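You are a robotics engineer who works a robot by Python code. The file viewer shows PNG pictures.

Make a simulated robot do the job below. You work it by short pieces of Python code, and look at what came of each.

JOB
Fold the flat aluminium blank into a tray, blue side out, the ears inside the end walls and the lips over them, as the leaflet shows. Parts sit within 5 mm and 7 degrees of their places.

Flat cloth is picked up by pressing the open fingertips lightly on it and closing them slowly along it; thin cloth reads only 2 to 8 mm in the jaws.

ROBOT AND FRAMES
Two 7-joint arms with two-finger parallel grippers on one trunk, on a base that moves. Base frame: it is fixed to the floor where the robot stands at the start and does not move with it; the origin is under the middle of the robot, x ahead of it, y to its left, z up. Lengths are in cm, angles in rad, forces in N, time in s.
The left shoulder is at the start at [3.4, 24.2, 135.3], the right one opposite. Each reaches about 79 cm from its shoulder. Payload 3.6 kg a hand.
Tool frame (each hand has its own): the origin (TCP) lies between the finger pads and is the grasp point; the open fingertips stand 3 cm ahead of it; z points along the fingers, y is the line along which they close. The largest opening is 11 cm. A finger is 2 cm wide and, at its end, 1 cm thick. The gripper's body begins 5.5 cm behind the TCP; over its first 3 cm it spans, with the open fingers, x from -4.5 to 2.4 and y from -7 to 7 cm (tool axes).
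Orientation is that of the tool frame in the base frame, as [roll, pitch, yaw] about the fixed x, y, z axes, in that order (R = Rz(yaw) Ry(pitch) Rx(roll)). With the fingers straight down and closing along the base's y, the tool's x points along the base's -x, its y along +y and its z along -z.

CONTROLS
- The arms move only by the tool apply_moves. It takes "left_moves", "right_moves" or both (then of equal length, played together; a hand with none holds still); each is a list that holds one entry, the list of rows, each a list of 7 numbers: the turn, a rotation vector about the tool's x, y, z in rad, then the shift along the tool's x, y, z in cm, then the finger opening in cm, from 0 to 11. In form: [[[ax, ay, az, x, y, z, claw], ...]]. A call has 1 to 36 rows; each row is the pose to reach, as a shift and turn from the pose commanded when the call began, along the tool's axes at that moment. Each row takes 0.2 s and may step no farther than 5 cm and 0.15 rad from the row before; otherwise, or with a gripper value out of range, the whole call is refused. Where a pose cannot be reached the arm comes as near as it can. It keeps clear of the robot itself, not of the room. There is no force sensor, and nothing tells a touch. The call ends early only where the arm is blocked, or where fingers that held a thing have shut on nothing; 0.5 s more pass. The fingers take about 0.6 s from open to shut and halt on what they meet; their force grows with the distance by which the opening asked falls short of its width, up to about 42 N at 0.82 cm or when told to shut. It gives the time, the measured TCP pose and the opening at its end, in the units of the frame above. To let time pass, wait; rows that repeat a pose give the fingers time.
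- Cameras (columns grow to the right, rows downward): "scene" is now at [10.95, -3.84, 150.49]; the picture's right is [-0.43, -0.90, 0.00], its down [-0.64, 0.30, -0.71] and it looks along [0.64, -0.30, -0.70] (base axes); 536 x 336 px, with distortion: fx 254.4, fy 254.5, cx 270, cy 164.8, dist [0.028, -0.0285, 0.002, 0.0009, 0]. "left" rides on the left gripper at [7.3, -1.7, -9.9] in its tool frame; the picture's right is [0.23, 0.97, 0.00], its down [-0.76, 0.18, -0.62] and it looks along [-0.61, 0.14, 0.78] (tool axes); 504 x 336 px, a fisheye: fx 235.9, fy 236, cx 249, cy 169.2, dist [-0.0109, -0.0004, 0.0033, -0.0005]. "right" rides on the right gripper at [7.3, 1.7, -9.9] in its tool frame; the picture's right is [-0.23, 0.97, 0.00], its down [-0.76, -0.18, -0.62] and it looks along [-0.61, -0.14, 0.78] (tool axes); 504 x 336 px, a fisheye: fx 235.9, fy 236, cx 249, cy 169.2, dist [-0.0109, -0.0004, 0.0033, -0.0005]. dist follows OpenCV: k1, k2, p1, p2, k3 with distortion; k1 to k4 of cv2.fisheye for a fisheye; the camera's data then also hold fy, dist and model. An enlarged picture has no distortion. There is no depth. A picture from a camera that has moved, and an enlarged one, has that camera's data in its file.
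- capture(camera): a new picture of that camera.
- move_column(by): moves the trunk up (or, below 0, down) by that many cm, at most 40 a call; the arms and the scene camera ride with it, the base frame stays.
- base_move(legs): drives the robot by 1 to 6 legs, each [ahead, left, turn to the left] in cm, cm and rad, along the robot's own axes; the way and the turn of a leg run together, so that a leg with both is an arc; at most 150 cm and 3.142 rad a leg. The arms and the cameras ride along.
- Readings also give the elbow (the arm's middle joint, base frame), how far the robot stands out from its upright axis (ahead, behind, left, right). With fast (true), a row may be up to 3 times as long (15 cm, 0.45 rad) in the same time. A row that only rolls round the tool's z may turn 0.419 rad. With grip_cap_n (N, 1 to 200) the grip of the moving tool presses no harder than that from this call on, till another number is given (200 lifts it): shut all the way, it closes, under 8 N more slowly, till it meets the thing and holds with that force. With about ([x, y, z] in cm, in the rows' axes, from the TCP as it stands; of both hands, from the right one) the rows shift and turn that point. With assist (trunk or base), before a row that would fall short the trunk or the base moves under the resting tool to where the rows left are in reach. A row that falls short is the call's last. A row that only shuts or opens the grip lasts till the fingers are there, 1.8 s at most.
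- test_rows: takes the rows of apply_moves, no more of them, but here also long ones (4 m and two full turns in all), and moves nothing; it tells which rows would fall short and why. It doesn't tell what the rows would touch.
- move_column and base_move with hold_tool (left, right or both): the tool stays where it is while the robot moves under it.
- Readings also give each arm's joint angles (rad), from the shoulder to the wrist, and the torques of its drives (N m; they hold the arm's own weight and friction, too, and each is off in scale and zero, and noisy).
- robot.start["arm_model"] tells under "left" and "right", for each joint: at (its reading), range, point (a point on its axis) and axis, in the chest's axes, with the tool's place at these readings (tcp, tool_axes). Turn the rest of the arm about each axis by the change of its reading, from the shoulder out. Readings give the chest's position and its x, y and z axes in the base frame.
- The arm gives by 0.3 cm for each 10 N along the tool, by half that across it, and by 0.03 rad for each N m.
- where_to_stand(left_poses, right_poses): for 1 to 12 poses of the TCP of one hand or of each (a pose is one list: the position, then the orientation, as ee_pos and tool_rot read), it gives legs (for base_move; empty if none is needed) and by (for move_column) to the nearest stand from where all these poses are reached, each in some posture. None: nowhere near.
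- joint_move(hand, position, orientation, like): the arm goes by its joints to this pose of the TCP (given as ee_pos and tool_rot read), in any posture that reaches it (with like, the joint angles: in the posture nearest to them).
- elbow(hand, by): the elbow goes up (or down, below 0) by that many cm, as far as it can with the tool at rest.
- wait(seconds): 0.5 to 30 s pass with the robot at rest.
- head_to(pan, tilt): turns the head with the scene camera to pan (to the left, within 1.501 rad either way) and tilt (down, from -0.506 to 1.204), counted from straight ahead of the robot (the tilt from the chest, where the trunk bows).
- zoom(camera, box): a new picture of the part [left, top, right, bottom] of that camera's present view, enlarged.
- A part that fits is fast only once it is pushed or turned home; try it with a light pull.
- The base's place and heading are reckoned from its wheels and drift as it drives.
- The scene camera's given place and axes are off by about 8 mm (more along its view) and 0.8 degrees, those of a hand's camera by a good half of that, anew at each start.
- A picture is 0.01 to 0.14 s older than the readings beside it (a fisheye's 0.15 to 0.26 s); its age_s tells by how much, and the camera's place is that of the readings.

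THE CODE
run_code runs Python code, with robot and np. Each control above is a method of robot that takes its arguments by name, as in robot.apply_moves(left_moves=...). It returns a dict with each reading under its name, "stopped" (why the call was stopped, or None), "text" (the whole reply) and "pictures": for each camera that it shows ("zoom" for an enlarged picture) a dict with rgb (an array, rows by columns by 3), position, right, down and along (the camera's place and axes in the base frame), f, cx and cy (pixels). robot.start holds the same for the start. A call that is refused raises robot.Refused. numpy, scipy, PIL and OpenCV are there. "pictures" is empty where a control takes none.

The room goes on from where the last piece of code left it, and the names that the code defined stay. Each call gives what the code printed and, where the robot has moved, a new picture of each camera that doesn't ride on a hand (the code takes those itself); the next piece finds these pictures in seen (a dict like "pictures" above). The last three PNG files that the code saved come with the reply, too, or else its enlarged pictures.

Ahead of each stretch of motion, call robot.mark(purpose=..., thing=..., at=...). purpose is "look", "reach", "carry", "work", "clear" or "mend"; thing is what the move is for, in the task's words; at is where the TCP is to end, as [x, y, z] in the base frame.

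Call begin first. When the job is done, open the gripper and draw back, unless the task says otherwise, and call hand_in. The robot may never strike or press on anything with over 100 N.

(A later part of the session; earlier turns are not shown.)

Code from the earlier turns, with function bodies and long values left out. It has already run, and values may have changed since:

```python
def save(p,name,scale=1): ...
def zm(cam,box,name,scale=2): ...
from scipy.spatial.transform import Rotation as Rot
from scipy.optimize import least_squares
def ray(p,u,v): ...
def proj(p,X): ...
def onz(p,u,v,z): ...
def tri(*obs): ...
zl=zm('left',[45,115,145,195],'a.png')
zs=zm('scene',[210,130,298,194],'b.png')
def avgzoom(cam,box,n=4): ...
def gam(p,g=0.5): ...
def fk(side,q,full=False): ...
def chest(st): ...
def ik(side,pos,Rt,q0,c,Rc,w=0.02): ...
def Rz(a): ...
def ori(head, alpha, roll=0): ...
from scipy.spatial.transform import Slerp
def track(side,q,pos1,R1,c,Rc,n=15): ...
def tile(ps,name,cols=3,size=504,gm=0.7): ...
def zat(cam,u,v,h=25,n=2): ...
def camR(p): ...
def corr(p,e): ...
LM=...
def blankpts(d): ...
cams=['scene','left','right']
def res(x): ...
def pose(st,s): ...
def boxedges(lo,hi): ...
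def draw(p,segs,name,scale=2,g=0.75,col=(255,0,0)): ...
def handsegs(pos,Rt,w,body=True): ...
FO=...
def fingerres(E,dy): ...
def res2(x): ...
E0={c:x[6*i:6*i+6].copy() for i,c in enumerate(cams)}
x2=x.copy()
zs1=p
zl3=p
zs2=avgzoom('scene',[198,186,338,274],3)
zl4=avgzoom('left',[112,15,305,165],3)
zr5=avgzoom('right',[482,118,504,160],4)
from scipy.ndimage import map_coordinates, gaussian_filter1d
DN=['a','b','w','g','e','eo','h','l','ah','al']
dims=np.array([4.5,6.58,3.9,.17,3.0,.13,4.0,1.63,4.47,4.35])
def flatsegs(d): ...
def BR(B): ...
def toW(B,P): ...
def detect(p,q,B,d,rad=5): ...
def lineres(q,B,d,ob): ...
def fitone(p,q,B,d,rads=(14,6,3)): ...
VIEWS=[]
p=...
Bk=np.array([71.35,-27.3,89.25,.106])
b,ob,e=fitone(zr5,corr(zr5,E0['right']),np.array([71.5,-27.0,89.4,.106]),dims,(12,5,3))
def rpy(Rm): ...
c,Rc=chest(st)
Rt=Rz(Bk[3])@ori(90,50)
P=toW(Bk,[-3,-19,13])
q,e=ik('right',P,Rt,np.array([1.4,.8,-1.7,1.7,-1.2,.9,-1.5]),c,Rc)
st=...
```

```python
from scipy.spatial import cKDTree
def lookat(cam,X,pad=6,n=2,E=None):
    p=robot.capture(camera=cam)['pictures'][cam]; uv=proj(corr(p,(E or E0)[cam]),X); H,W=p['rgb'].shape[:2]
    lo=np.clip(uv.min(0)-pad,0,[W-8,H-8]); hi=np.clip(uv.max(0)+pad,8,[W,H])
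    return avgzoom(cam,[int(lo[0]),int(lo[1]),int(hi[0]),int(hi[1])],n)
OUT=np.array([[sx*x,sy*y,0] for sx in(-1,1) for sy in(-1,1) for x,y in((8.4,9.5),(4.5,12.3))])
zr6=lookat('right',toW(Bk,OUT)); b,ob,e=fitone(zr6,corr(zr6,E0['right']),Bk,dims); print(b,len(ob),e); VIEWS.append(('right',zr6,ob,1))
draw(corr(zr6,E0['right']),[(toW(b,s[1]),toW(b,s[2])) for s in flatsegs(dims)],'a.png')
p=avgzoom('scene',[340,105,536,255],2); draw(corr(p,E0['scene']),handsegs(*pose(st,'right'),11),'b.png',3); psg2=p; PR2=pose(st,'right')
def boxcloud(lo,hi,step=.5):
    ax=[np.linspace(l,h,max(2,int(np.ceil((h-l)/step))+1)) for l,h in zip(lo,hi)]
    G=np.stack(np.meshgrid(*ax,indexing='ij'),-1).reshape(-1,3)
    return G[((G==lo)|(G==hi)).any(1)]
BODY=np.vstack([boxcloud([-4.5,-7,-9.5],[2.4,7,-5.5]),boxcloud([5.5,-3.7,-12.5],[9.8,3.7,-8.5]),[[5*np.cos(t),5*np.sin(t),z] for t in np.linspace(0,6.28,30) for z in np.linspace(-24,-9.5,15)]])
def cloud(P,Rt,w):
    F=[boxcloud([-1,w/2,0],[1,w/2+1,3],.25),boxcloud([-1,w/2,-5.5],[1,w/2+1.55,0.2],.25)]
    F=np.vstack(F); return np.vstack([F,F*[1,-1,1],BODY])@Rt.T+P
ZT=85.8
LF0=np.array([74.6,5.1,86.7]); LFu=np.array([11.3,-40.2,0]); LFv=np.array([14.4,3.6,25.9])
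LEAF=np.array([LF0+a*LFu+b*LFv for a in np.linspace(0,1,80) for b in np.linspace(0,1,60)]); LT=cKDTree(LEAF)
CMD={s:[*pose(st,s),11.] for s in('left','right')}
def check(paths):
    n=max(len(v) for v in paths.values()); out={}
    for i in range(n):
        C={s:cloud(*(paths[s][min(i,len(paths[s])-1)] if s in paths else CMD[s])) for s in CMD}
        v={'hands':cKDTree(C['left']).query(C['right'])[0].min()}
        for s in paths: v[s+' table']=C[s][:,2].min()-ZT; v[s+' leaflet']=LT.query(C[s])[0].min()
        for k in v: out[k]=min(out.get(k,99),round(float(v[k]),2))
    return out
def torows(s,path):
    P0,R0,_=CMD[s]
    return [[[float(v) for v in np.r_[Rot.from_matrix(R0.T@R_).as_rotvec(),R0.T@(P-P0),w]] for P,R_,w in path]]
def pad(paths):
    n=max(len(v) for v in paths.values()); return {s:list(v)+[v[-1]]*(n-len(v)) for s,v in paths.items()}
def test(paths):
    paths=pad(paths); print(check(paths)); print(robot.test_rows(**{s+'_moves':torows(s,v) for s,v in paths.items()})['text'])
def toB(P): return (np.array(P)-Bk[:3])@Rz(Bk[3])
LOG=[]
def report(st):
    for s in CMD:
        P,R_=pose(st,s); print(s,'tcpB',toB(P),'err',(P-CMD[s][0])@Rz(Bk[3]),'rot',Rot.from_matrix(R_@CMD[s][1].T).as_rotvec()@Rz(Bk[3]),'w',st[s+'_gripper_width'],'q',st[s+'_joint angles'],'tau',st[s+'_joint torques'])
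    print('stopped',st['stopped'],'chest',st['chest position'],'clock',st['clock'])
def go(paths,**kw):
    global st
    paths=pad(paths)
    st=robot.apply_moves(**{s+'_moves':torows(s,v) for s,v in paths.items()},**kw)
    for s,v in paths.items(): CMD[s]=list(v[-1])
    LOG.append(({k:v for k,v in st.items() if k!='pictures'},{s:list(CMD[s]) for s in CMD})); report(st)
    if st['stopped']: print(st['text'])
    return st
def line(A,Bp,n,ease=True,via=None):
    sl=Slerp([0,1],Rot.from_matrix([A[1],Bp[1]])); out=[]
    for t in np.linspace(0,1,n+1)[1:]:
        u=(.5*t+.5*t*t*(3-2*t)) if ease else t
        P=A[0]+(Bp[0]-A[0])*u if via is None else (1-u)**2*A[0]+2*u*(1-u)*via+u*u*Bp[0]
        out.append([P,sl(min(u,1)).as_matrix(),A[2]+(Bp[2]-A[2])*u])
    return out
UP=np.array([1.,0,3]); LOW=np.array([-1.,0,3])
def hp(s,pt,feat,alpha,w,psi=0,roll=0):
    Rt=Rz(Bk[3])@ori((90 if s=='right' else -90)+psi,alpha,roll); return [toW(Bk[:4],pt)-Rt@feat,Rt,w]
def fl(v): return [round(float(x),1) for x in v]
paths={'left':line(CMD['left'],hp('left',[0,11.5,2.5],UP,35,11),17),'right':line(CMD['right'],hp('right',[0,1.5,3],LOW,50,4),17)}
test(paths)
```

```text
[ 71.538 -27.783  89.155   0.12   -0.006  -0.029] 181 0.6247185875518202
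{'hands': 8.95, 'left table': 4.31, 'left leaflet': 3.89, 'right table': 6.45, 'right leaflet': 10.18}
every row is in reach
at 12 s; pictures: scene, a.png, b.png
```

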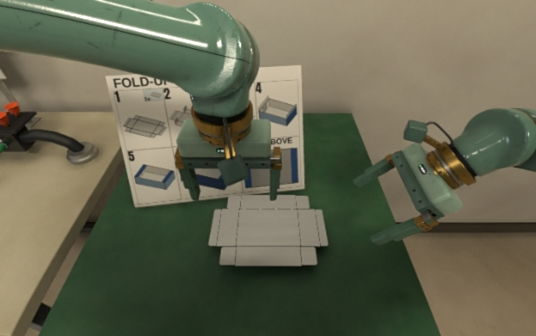

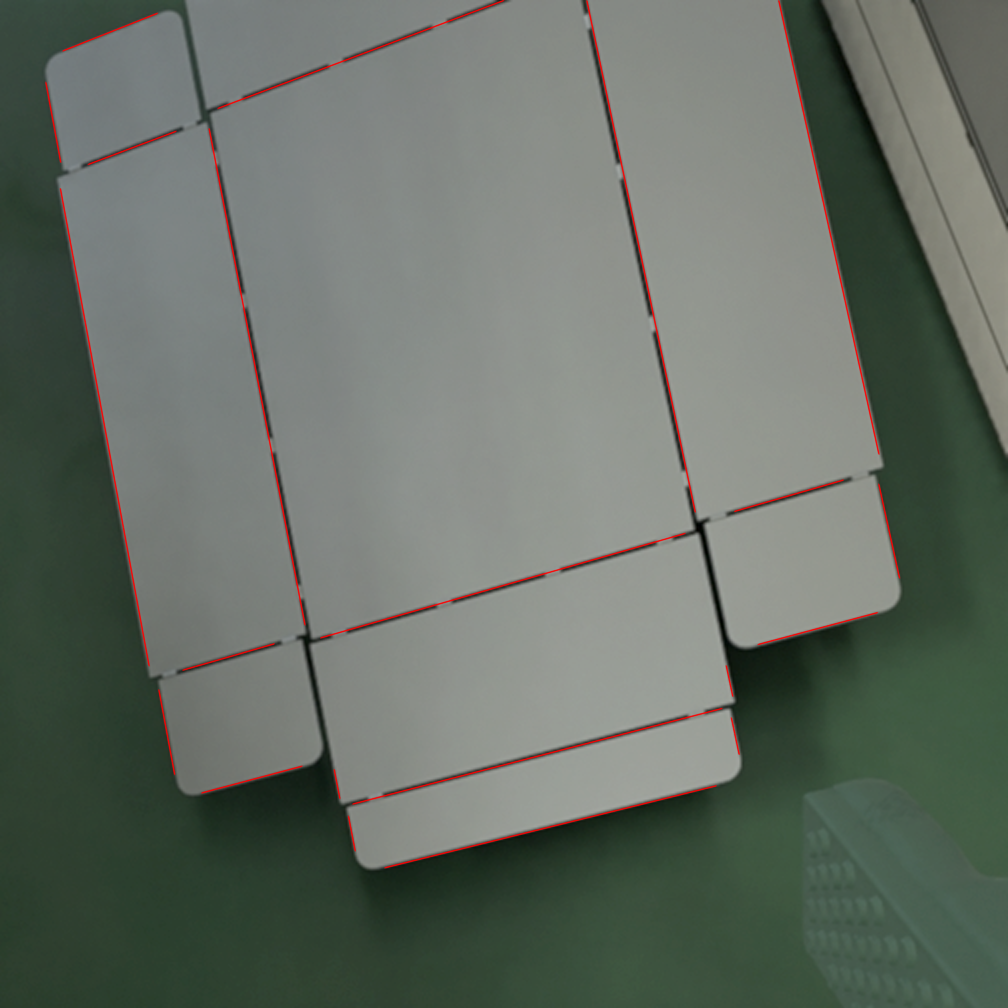

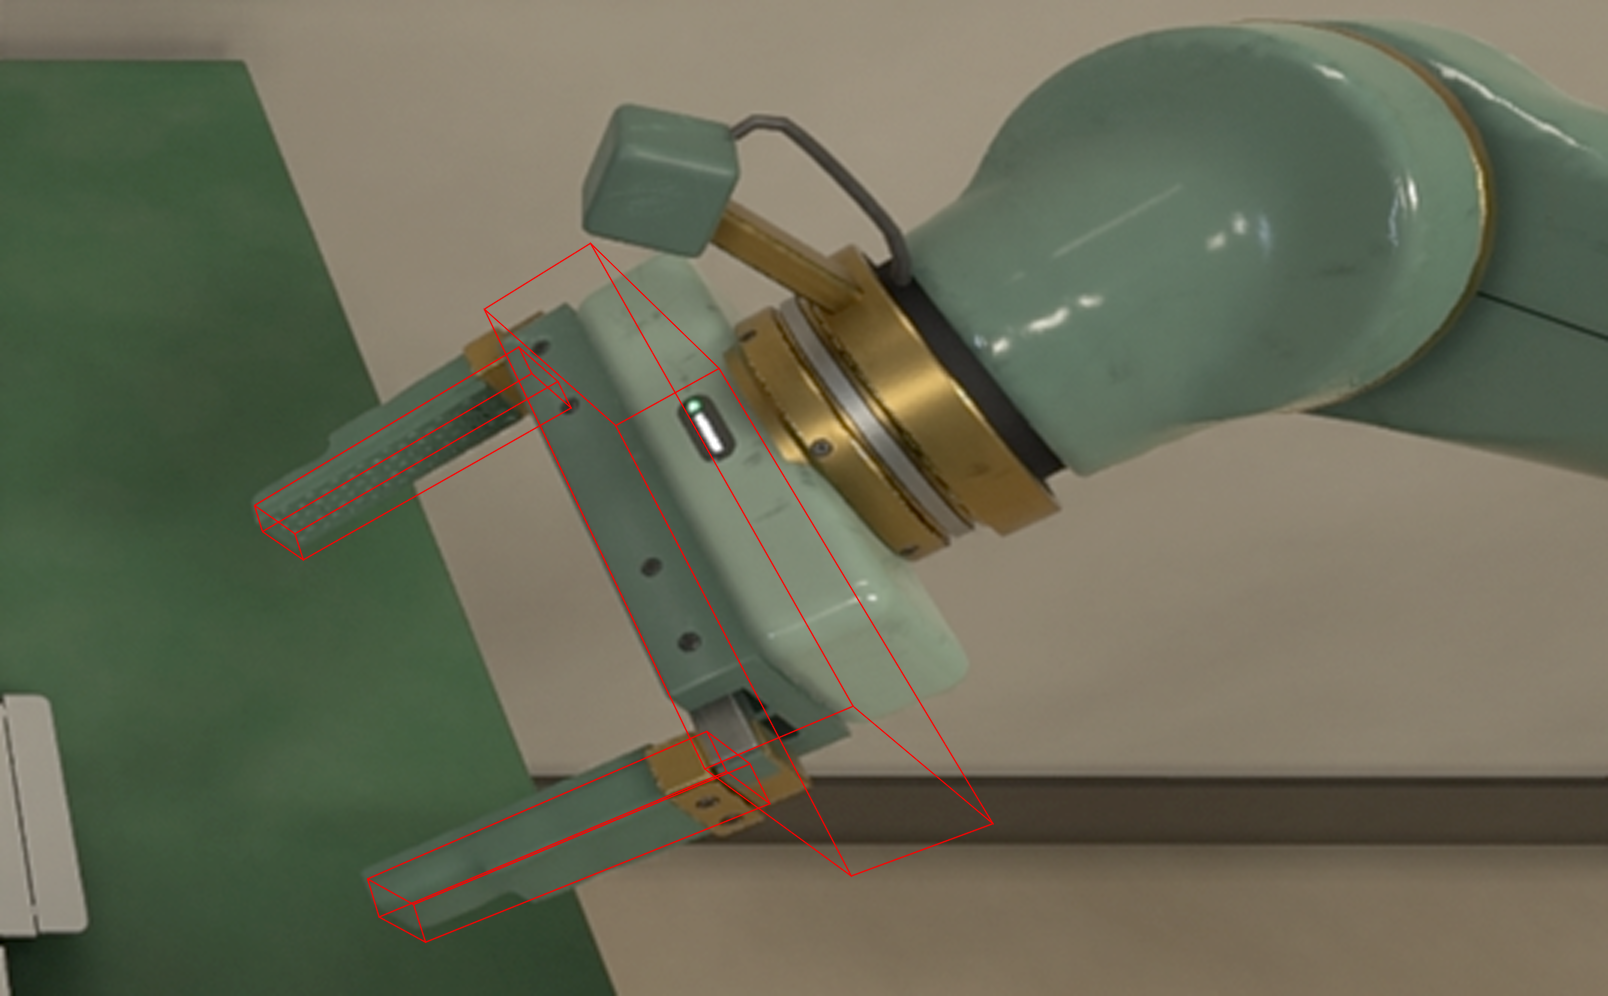

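```python
robot.mark(purpose='reach',thing='left ears and floor of the blank',at=fl(paths['left'][-1][0]))
go(paths)
zl7=lookat('left',toW(Bk,OUT[OUT[:,1]>0]*[1,1,1]).tolist()+toW(Bk,[[-8,2,0],[8,2,0]]).tolist()); save(gam(zl7,.75),'a.png',2)
zr7=lookat('right',toW(Bk,[[-8.4,-3,0],[8.4,-3,0],[-8.4,9.5,0],[8.4,9.5,0],[0,12.3,0]])); save(gam(zr7,.75),'b.png',2)
zs7=lookat('scene',toW(Bk,np.vstack([OUT,[[0,20,8]]]))); save(gam(zs7,.75),'c.png',3); st7=st
```

```text
left tcpB [-0.208 14.493  3.45 ] err [-0.208 -0.038  0.048] rot [-0.    -0.003  0.001] w 11.02 q [1.337, 0.932, -1.735, 1.705, 2.571, -0.766, 1.894] tau [10.61, 2.69, 10.39, 2.06, 0.37, 0.45, 0.08]
right tcpB [0.211 0.279 5.91 ] err [ 0.211 -0.058 -0.031] rot [-0.005  0.005  0.002] w 3.97 q [1.457, 0.538, -1.707, 1.731, -1.688, 0.841, -0.74] tau [16.03, 2.02, 8.55, 0.41, 0.24, -0.27, 0.09]
stopped None chest [30.3, -31.36, 123.26] clock 16.5
at 17 s; pictures: scene, a.png, b.png, c.png
```

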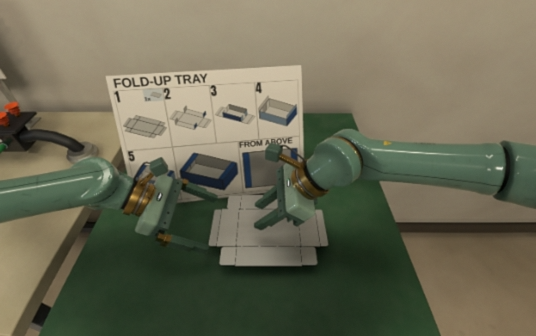

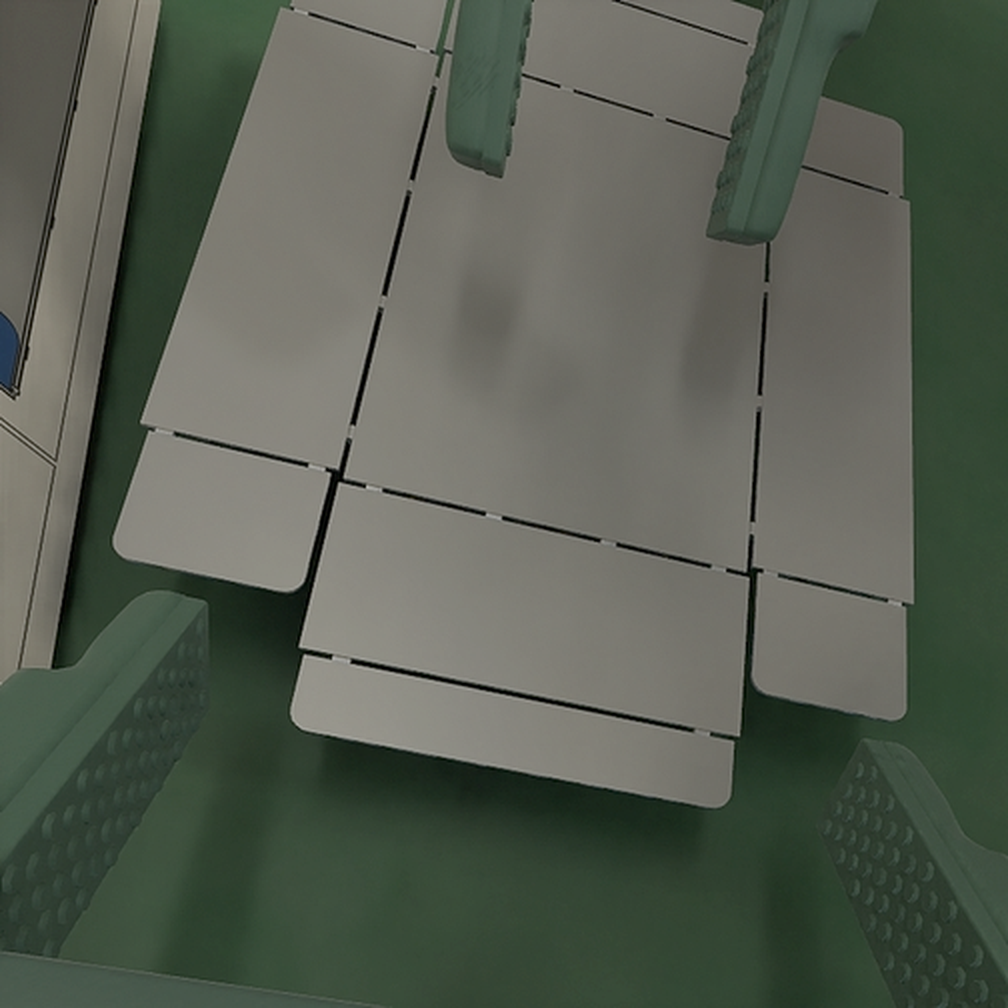

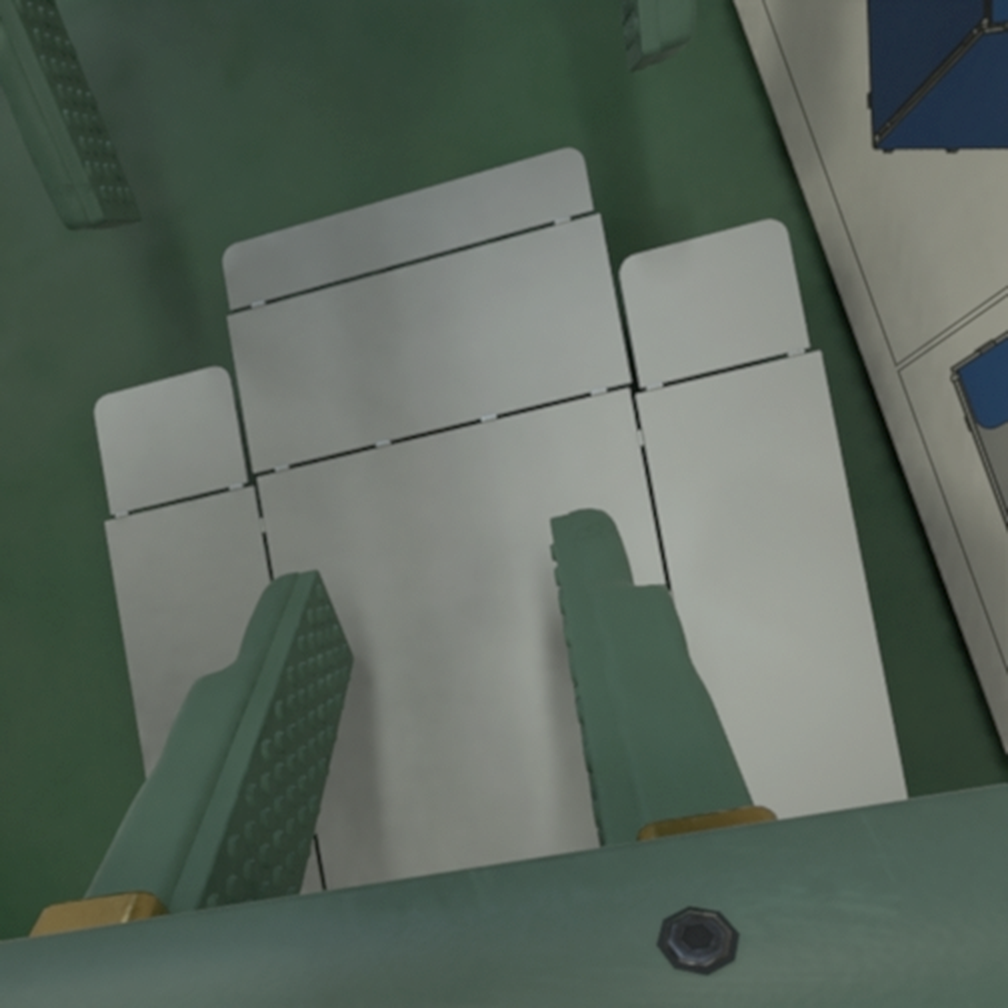

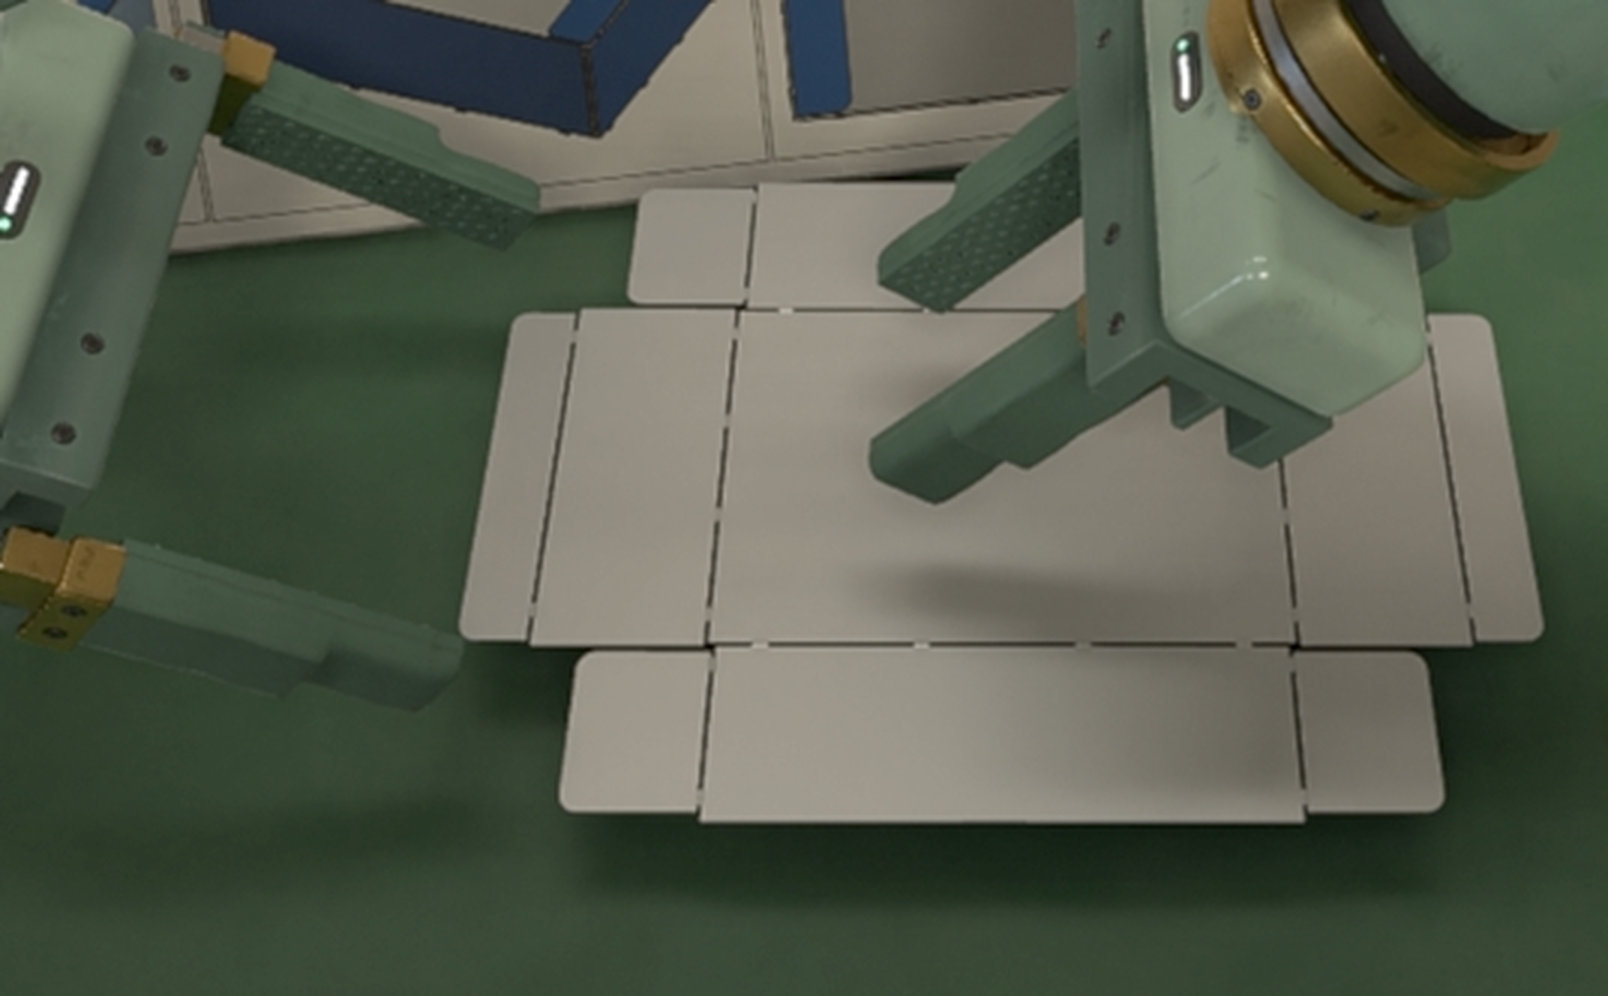

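```python
for c,p in (('left',zl7),('right',zr7),('scene',zs7)):
    b,ob,e=fitone(p,corr(p,E0[c]),Bk,dims); print(c,b,len(ob),e); VIEWS.append((c,p,ob,1))
b,ob,e=fitone(zr5,corr(zr5,E0['right']),np.array([71.5,-27.0,89.4,.106]),dims,(12,5,3)); VIEWS.append(('right',zr5,ob,1))
def fingerres2(E,dy,zt):
    r=[]
    for c,p,(P,Rt),sx,sy,uv,uv2 in FO:
        q=corr(p,E[c]); a,b=proj(q,[P+Rt@[sx,sy*(5.5+dy),zt],P+Rt@[sx,sy*(5.5+dy),-3]])
        r+=list((a-(np.array(uv)-.5)/2)/2.); d=(b-a)/np.linalg.norm(b-a); w=(np.array(uv2)-.5)/2-a; r.append((d[0]*w[1]-d[1]*w[0])/2.5)
    return r
XO=[('left',zl7,2,'right',[1,2,0],(503,152)),('left',zl7,2,'right',[-1,2,0],(503,178)),('left',zl7,2,'right',[1,-2,0],(722,229)),('left',zl7,2,'right',[-1,-2,0],(706,236)),
('right',zr7,2,'left',[1,5.5,0],(102,222)),('right',zr7,2,'left',[-1,5.5,0],(141,220)),('right',zr7,2,'left',[-1,-5.5,0],(630,72)),('right',zr7,2,'left',[1,-5.5,0],(644,56)),
('scene',zs7,3,'right',[1,2,0],(878,282)),('scene',zs7,3,'right',[-1,2,0],(942,315)),('scene',zs7,3,'left',[1,-5.5,0],(541,213)),('scene',zs7,3,'left',[-1,-5.5,0],(503,252))]
def unpack(x):
    return {c:x[6*i:6*i+6] for i,c in enumerate(cams)},x[18:22],np.r_[x[22:24],x[20],x[24]],x[25:35],x[35],x[36],x[37:].reshape(-1,6)
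def res3(x):
    E,B1,B0,d,dy,zt,N=unpack(x); r=[]
    for c in cams:
        s=1 if c=='scene' else .6
        r+=list(E[c][:3]/(np.array([.5,.5,.9])*s))+list(E[c][3:]/(0.009*s))
    r+=[(dy-.05)/.05,(zt-3)/.1]+fingerres2(E,dy,zt)+list((N/np.array([.05,.05,.05,.0012,.0012,.0012])).ravel())
    Q={}
    for (c,p,ob,ep),n in zip(VIEWS,N):
        Q[id(p)]=corr(p,E[c]+n); r+=list(lineres(Q[id(p)],B1 if ep else B0,d,ob)/.7)
    for c,p,sc,s,f,uv in XO:
        P,Rt=pose(st7,s); r+=list((proj(Q[id(p)],P+Rt@(np.array(f)+[0,np.sign(f[1])*dy,zt]))[0]-((np.array(uv)+.5)/sc-.5))/2.)
    return np.array(r)
x=np.r_[np.concatenate([E0[c] for c in cams]),Bk,71.5,-27.4,.11,dims,.05,3,np.zeros(6*len(VIEWS))]
for it in range(2):
    r=least_squares(res3,x,loss='soft_l1',f_scale=1.5,x_scale='jac'); x=r.x
    E1,B1,B0,d1,dy,zt,N=unpack(x)
    VIEWS=[(c,p,detect(p,corr(p,E1[c]+n),B1 if ep else B0,d1,2),ep) for (c,p,ob,ep),n in zip(VIEWS,N)]
sd=np.sqrt(np.diag(np.linalg.inv(r.jac.T@r.jac)))
print(r.cost,len(r.fun),E1,B1,sd[18:22],B0,dict(zip(DN,d1.round(3))),dy,zt); print(N); print(r.fun[-24:])
```

```text
left [ 71.344 -27.173  89.178   0.105  -0.005  -0.001] 187 0.5574626294185521
right [ 71.462 -27.429  89.36    0.105  -0.012  -0.   ] 117 0.19868611367344036
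scene [ 71.242 -27.2    89.399   0.107   0.003  -0.002] 188 0.3662503821810188
119.35052501130262 2008 {'scene': array([ 0.059, -0.677,  1.173,  0.001,  0.01 , -0.005]), 'left': array([-0.129, -0.035,  0.489,  0.003,  0.004,  0.006]), 'right': array([ 0.835,  0.197,  1.164, -0.002, -0.001,  0.001])} [ 71.344 -27.332  88.99    0.106] [0.025 0.023 0.05  0.001] [ 71.682 -27.614  88.99    0.11 ] {'a': np.float64(4.481), 'b': np.float64(6.653), 'w': np.float64(4.006), 'g': np.float64(0.181), 'e': np.float64(3.01), 'eo': np.float64(0.202), 'h': np.float64(3.986), 'l': np.float64(1.611), 'ah': np.float64(4.504), 'al': np.float64(4.383)} 0.07105492872513564 3.101798144824966
[[ 0.01  -0.003 -0.008 -0.     0.     0.   ]
 [ 0.072 -0.031 -0.053  0.     0.001  0.   ]
 [-0.     0.012 -0.003  0.    -0.    -0.   ]
 [-0.015 -0.008  0.     0.     0.    -0.   ]
 [-0.007 -0.095 -0.006  0.002 -0.001  0.001]
 [-0.007  0.056  0.015 -0.     0.    -0.001]
 [ 0.076 -0.067 -0.017  0.007 -0.021  0.014]
 [ 0.026  0.005 -0.018 -0.002 -0.    -0.   ]
 [-0.071 -0.021  0.041 -0.     0.001 -0.002]
 [ 0.005 -0.006  0.013 -0.     0.    -0.   ]
 [-0.025 -0.031  0.016 -0.001  0.001 -0.001]]
[-1.158  3.051 -0.576 -0.232  0.983  0.115 -0.19  -0.174 -0.61   0.069
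 -0.685  0.3   -1.314  0.151 -1.348  0.088 -1.232 -0.299 -0.674 -0.474
 -0.646  0.121 -0.472  0.169]
at 17 s; pictures: none, as the robot has not moved
```

```python
del VIEWS[6]; x=np.r_[x[:37],np.delete(N,6,0).ravel()]
r=least_squares(res3,x,loss='soft_l1',f_scale=1.5,x_scale='jac'); x=r.x
E1,B1,B0,d1,dy,zt,N=unpack(x)
print(r.cost,E1,B1,B0,d1,dy,zt); print(N)
E0={c:v.copy() for c,v in E1.items()}; Bk=B1.copy(); dims=d1.copy()
for n in ('tR','tL','lfBL'): print(n,tri(*[(corr(p,E0[c]),u,v) for c,p,u,v in LM[n]]))
p=lookat('left',toW(Bk,[[-4.8,6.6,0],[4.8,6.6,0],[0,3,0]]),n=4); save(gam(p,.45),'a.png',3)
print(toB(corr(p,E0['left'])['position']))
```

```text
64.33481957944946 {'scene': array([ 0.052, -0.702,  1.198,  0.   ,  0.01 , -0.005]), 'left': array([-0.131, -0.027,  0.49 ,  0.003,  0.004,  0.005]), 'right': array([ 0.801,  0.196,  1.159, -0.004,  0.001,  0.   ])} [ 71.353 -27.318  89.006   0.106] [ 71.685 -27.598  89.006   0.11 ] [4.477 6.65  4.005 0.179 3.008 0.204 3.985 1.609 4.499 4.38 ] 0.06585102202176853 3.087639548025533
[[ 0.01  -0.006 -0.006 -0.     0.     0.   ]
 [ 0.08  -0.025 -0.044  0.     0.001  0.   ]
 [-0.     0.012 -0.003  0.     0.    -0.   ]
 [-0.016 -0.007  0.     0.     0.    -0.   ]
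 [-0.008 -0.094 -0.004  0.002 -0.001  0.001]
 [-0.007  0.053  0.015  0.     0.001 -0.001]
 [ 0.025  0.    -0.027 -0.002 -0.    -0.   ]
 [-0.061 -0.048  0.034  0.     0.    -0.   ]
 [ 0.007 -0.005  0.011 -0.     0.    -0.   ]
 [-0.016 -0.003  0.023  0.    -0.001  0.   ]]
tR (array([ 55.486, -59.565,  85.623]), [0.08952814495532296, 0.12345228191622348, 0.048418570300678046])
tL (array([48.265, 10.064, 84.622]), [0.04508519687855176, 0.0450851968785444])
lfBL (array([75.09,  5.02, 86.36]), [0.14948143634045685, 0.1283881118286619, 0.027747199501195505])
[ 1.577 18.208 14.823]
at 17 s; pictures: a.png
```

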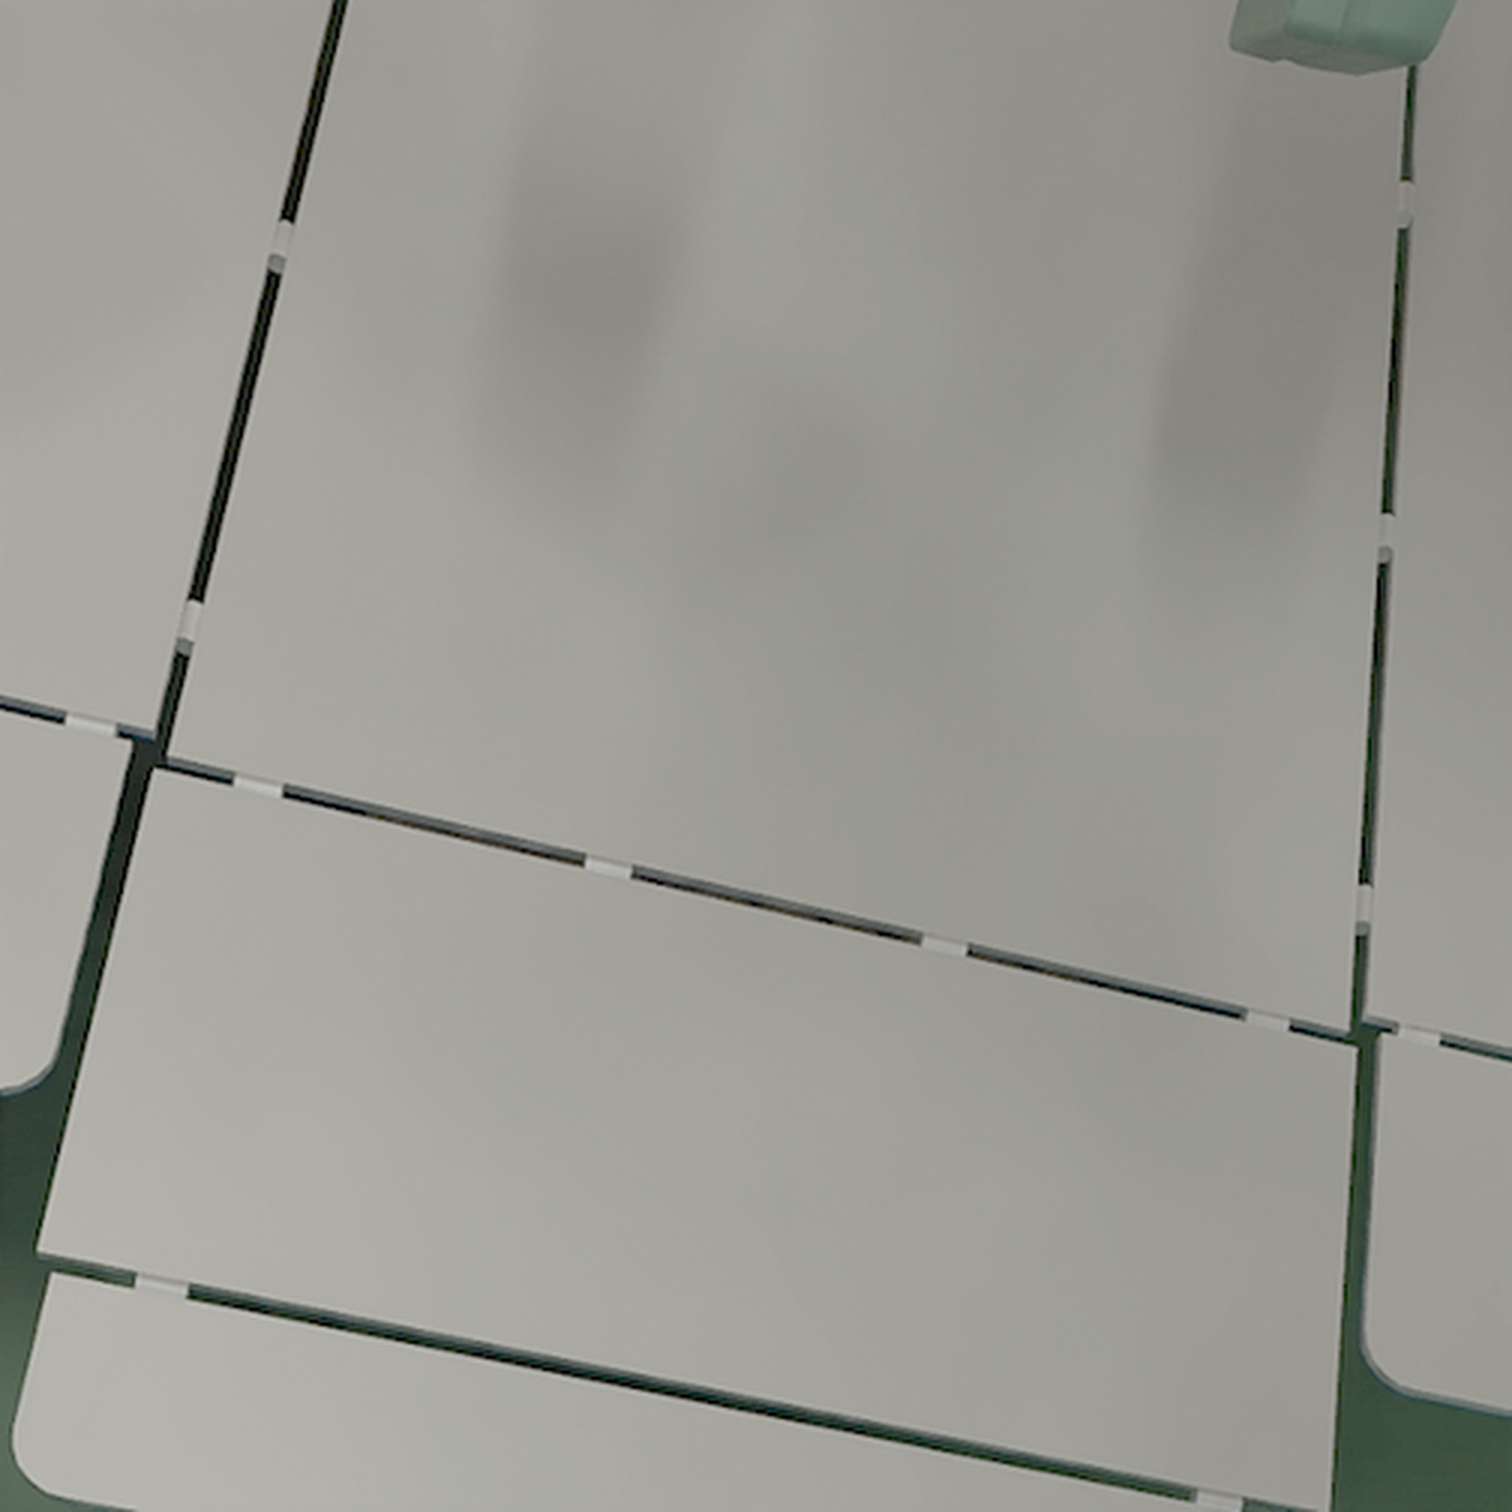

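```python
# bring my record of the commanded poses in line with the free-air readings
for s in CMD: CMD[s][0],CMD[s][1]=pose(st,s)
def seg(s,ptsB,feat,alpha,w,**k): return [hp(s,p,feat,alpha,w,**k) for p in ptsB]
paths={'right':seg('right',[[0,2.1,2.5],[0,2.7,1.6],[0,3.05,.8],[0,3.2,.3],[0,3.2,0],[0,3.22,-.2],[0,3.25,-.38],[0,3.28,-.5]],LOW,50,4),
'left':seg('left',[[0,11.3,2.2],[0,11.0,1.4],[0,10.7,.6],[0,10.35,-.05],[0,9.95,-.5],[0,9.5,-.75],[0,9.1,-.83],[0,8.85,-.85]],UP,35,11)}
test(paths)
robot.mark(purpose='reach',thing='left ears, with the floor held down',at=fl(paths['left'][-1][0]))
go(paths)
def views(X,names='abc',g=.75,sc=2,pad=6):
    out={}
    for c,n in zip(('left','right','scene'),names):
        out[c]=corr(lookat(c,toW(Bk,X),pad),E0[c]); save(gam(out[c],g),n+'.png',sc if c!='scene' else 3)
    return out
EL=[[-8.5,2,0],[8.5,2,0],[-8.5,12,0],[8.5,12,0],[-8.5,6.5,3],[8.5,6.5,3]]
V=views(EL)
for c in V: print(c,fitone(V[c],V[c],Bk,dims,(6,3))[0])
```

```text
{'hands': 5.02, 'right table': 2.71, 'right leaflet': 8.06, 'left table': 0.72, 'left leaflet': 2.46}
every row is in reach
left tcpB [-0.033 12.07   0.024] err [-0.033  0.189 -0.028] rot [-0.     0.006  0.002] w 11.02 q [1.218, 0.831, -1.672, 1.611, 2.508, -0.738, 1.883] tau [10.15, 2.46, 10.6, 2.18, 0.46, 0.31, 0.0]
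right tcpB [-0.116  2.052  3.074] err [-0.116 -0.066  0.633] rot [ 0.004 -0.006  0.001] w 3.96 q [1.393, 0.473, -1.723, 1.662, -1.724, 0.78, -0.728] tau [10.97, 1.98, 3.18, -0.42, -0.24, 0.58, -0.03]
stopped None chest [30.17, -31.28, 123.45] clock 19.0
left [ 71.48  -27.028  88.949   0.107   0.001  -0.001]
right [ 71.379 -27.163  89.004   0.106   0.      0.001]
scene [ 71.366 -27.308  88.989   0.106  -0.002   0.   ]
at 19 s; pictures: scene, a.png, b.png, c.png
```

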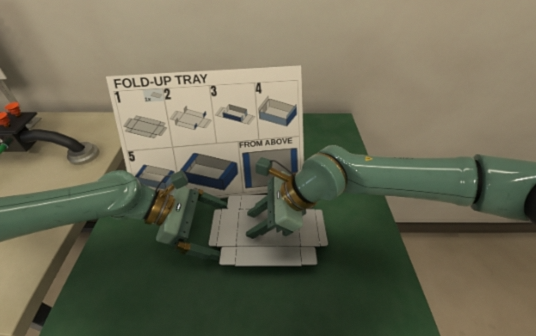

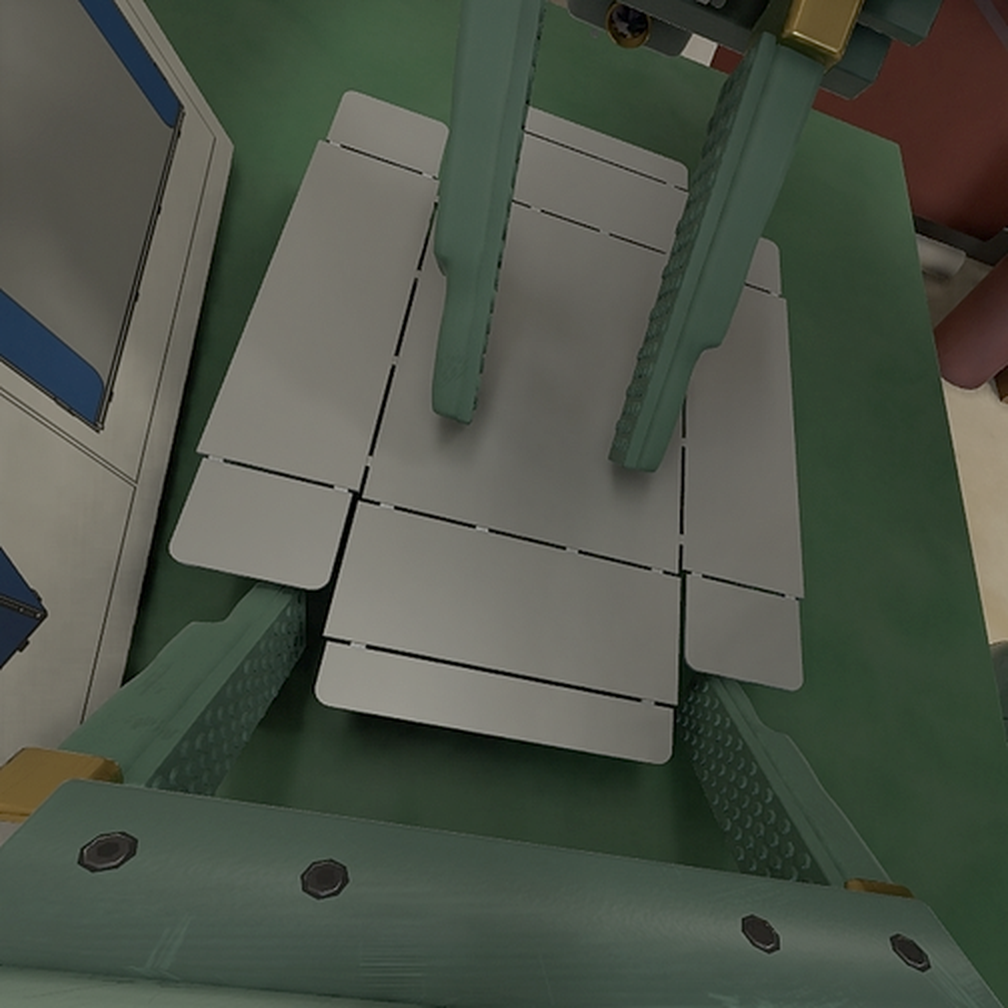

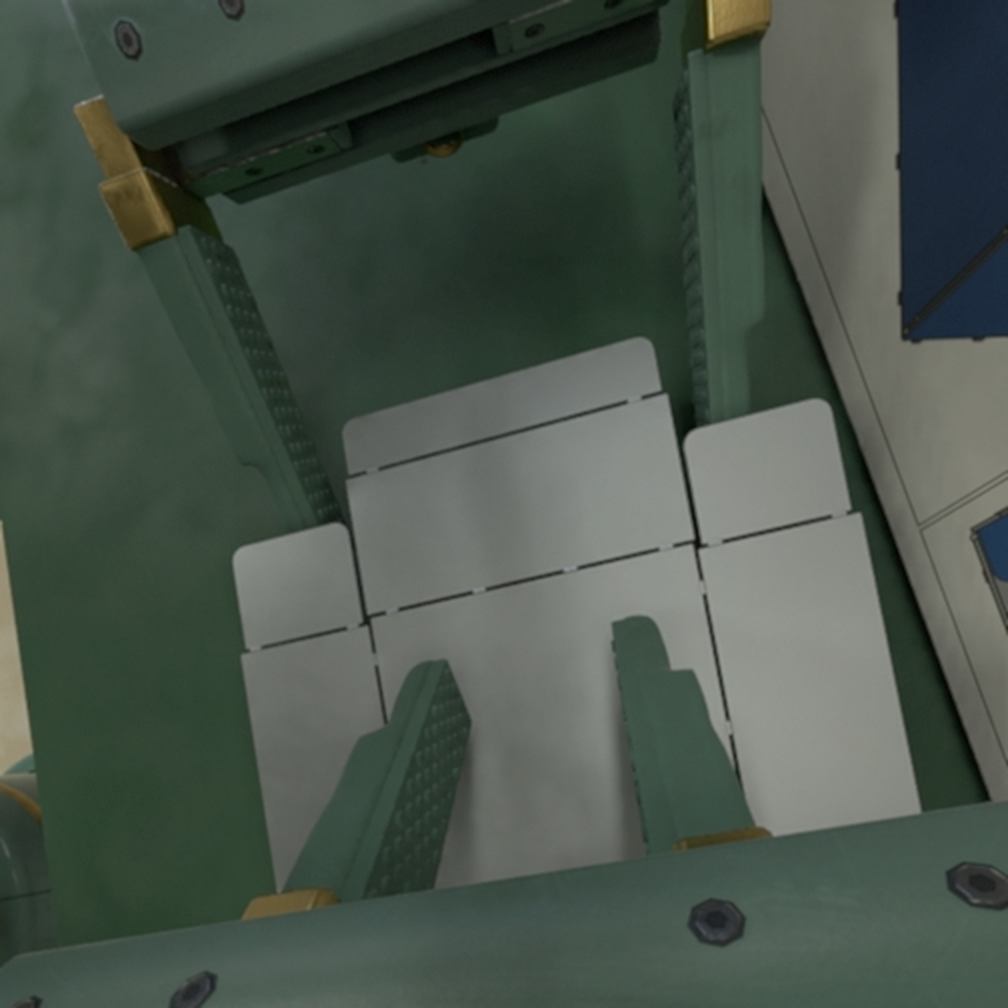

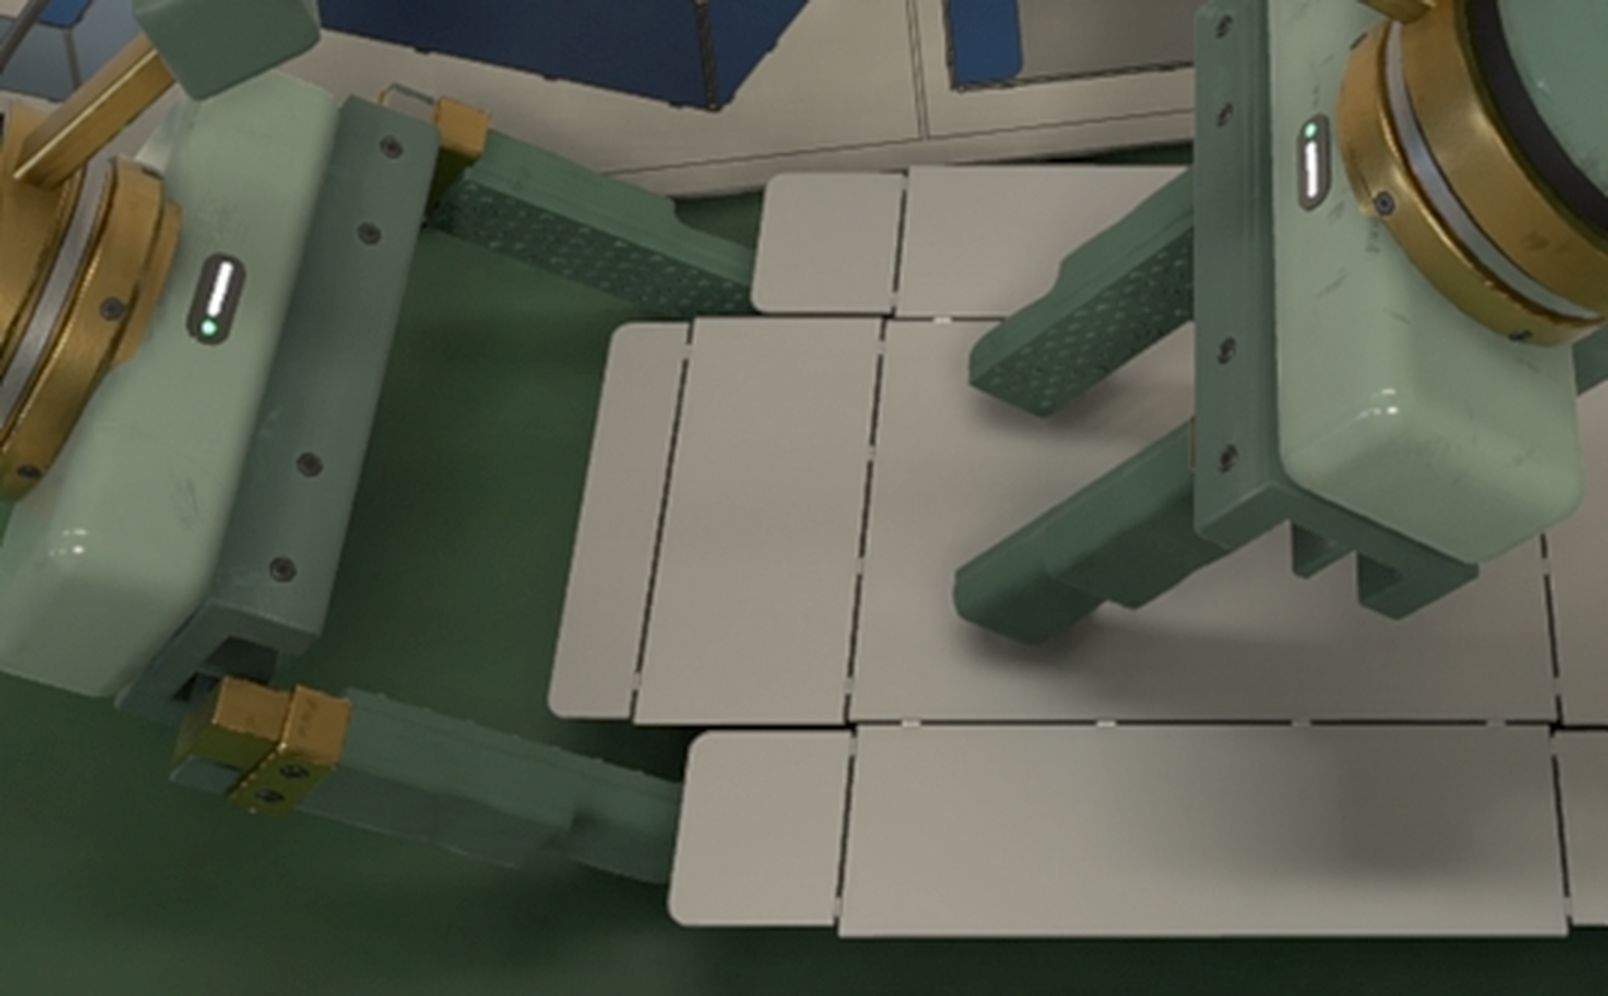

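```python
def toolB(s,b):
    P,Rt=pose(st,s); return (P-b[:3])@BR(b)
for s in ('left','right'):
    b=fitone(V[s],V[s],Bk,dims,(6,3))[0]; print(s,'camera says',toolB(s,b),'cmd',toB(CMD[s][0]))
A_,B_,W_,G_,EE,EO,H_,LP,AH,AL=dims
def foldpt(th,length,s,alpha,t=.07):
    # (outward, up) of the fingertip's upper edge from the hinge, for flap angle th
    th=np.radians(th); a=np.radians(alpha); u=np.array([np.cos(th),np.sin(th)]); n=np.array([np.sin(th),-np.cos(th)])
    p=length*u-s*np.array([np.cos(a),np.sin(a)]) if th<a else (length-s)*u
    return p+t*n+[0,-.05]
def earpath(s,ths,off=(0,0,0)):
    sg=1 if s=='left' else -1
    return seg(s,[np.array([0,sg*(B_-G_+p[0]),p[1]])+off for p in (foldpt(t,EE,.8,35) for t in ths)],UP,35,11)
paths={'right':seg('right',[[0,3.31,-.75],[0,3.34,-.95]],LOW,50,4),'left':earpath('left',[-3,1,8,16,24,32,40,48])}
print(check(paths))
robot.mark(purpose='work',thing='left ears',at=fl(paths['left'][-1][0]))
go(paths); V=views(EL)
```

```text
left camera says [-0.179 11.794  0.07 ] cmd [-0.    11.881  0.052]
right camera says [-0.161  1.901  3.075] cmd [-0.     2.118  2.441]
{'hands': 4.18, 'right table': 2.26, 'right leaflet': 7.83, 'left table': 0.83, 'left leaflet': 2.57}
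left tcpB [ 0.14  11.247  2.244] err [ 0.14   0.216 -0.202] rot [ 0.011  0.006 -0.002] w 11.01 q [1.286, 0.843, -1.7, 1.674, 2.463, -0.723, 1.974] tau [14.58, -1.54, 16.68, 5.08, 1.6, 1.6, 0.13]
right tcpB [-0.105  2.061  3.064] err [-0.105 -0.117  1.073] rot [ 0.007 -0.004 -0.001] w 3.96 q [1.391, 0.475, -1.721, 1.66, -1.723, 0.778, -0.73] tau [8.14, 1.4, -0.28, -1.21, -0.68, 0.67, -0.09]
stopped None chest [30.15, -31.27, 123.45] clock 20.9
at 21 s; pictures: scene, a.png, b.png, c.png
```

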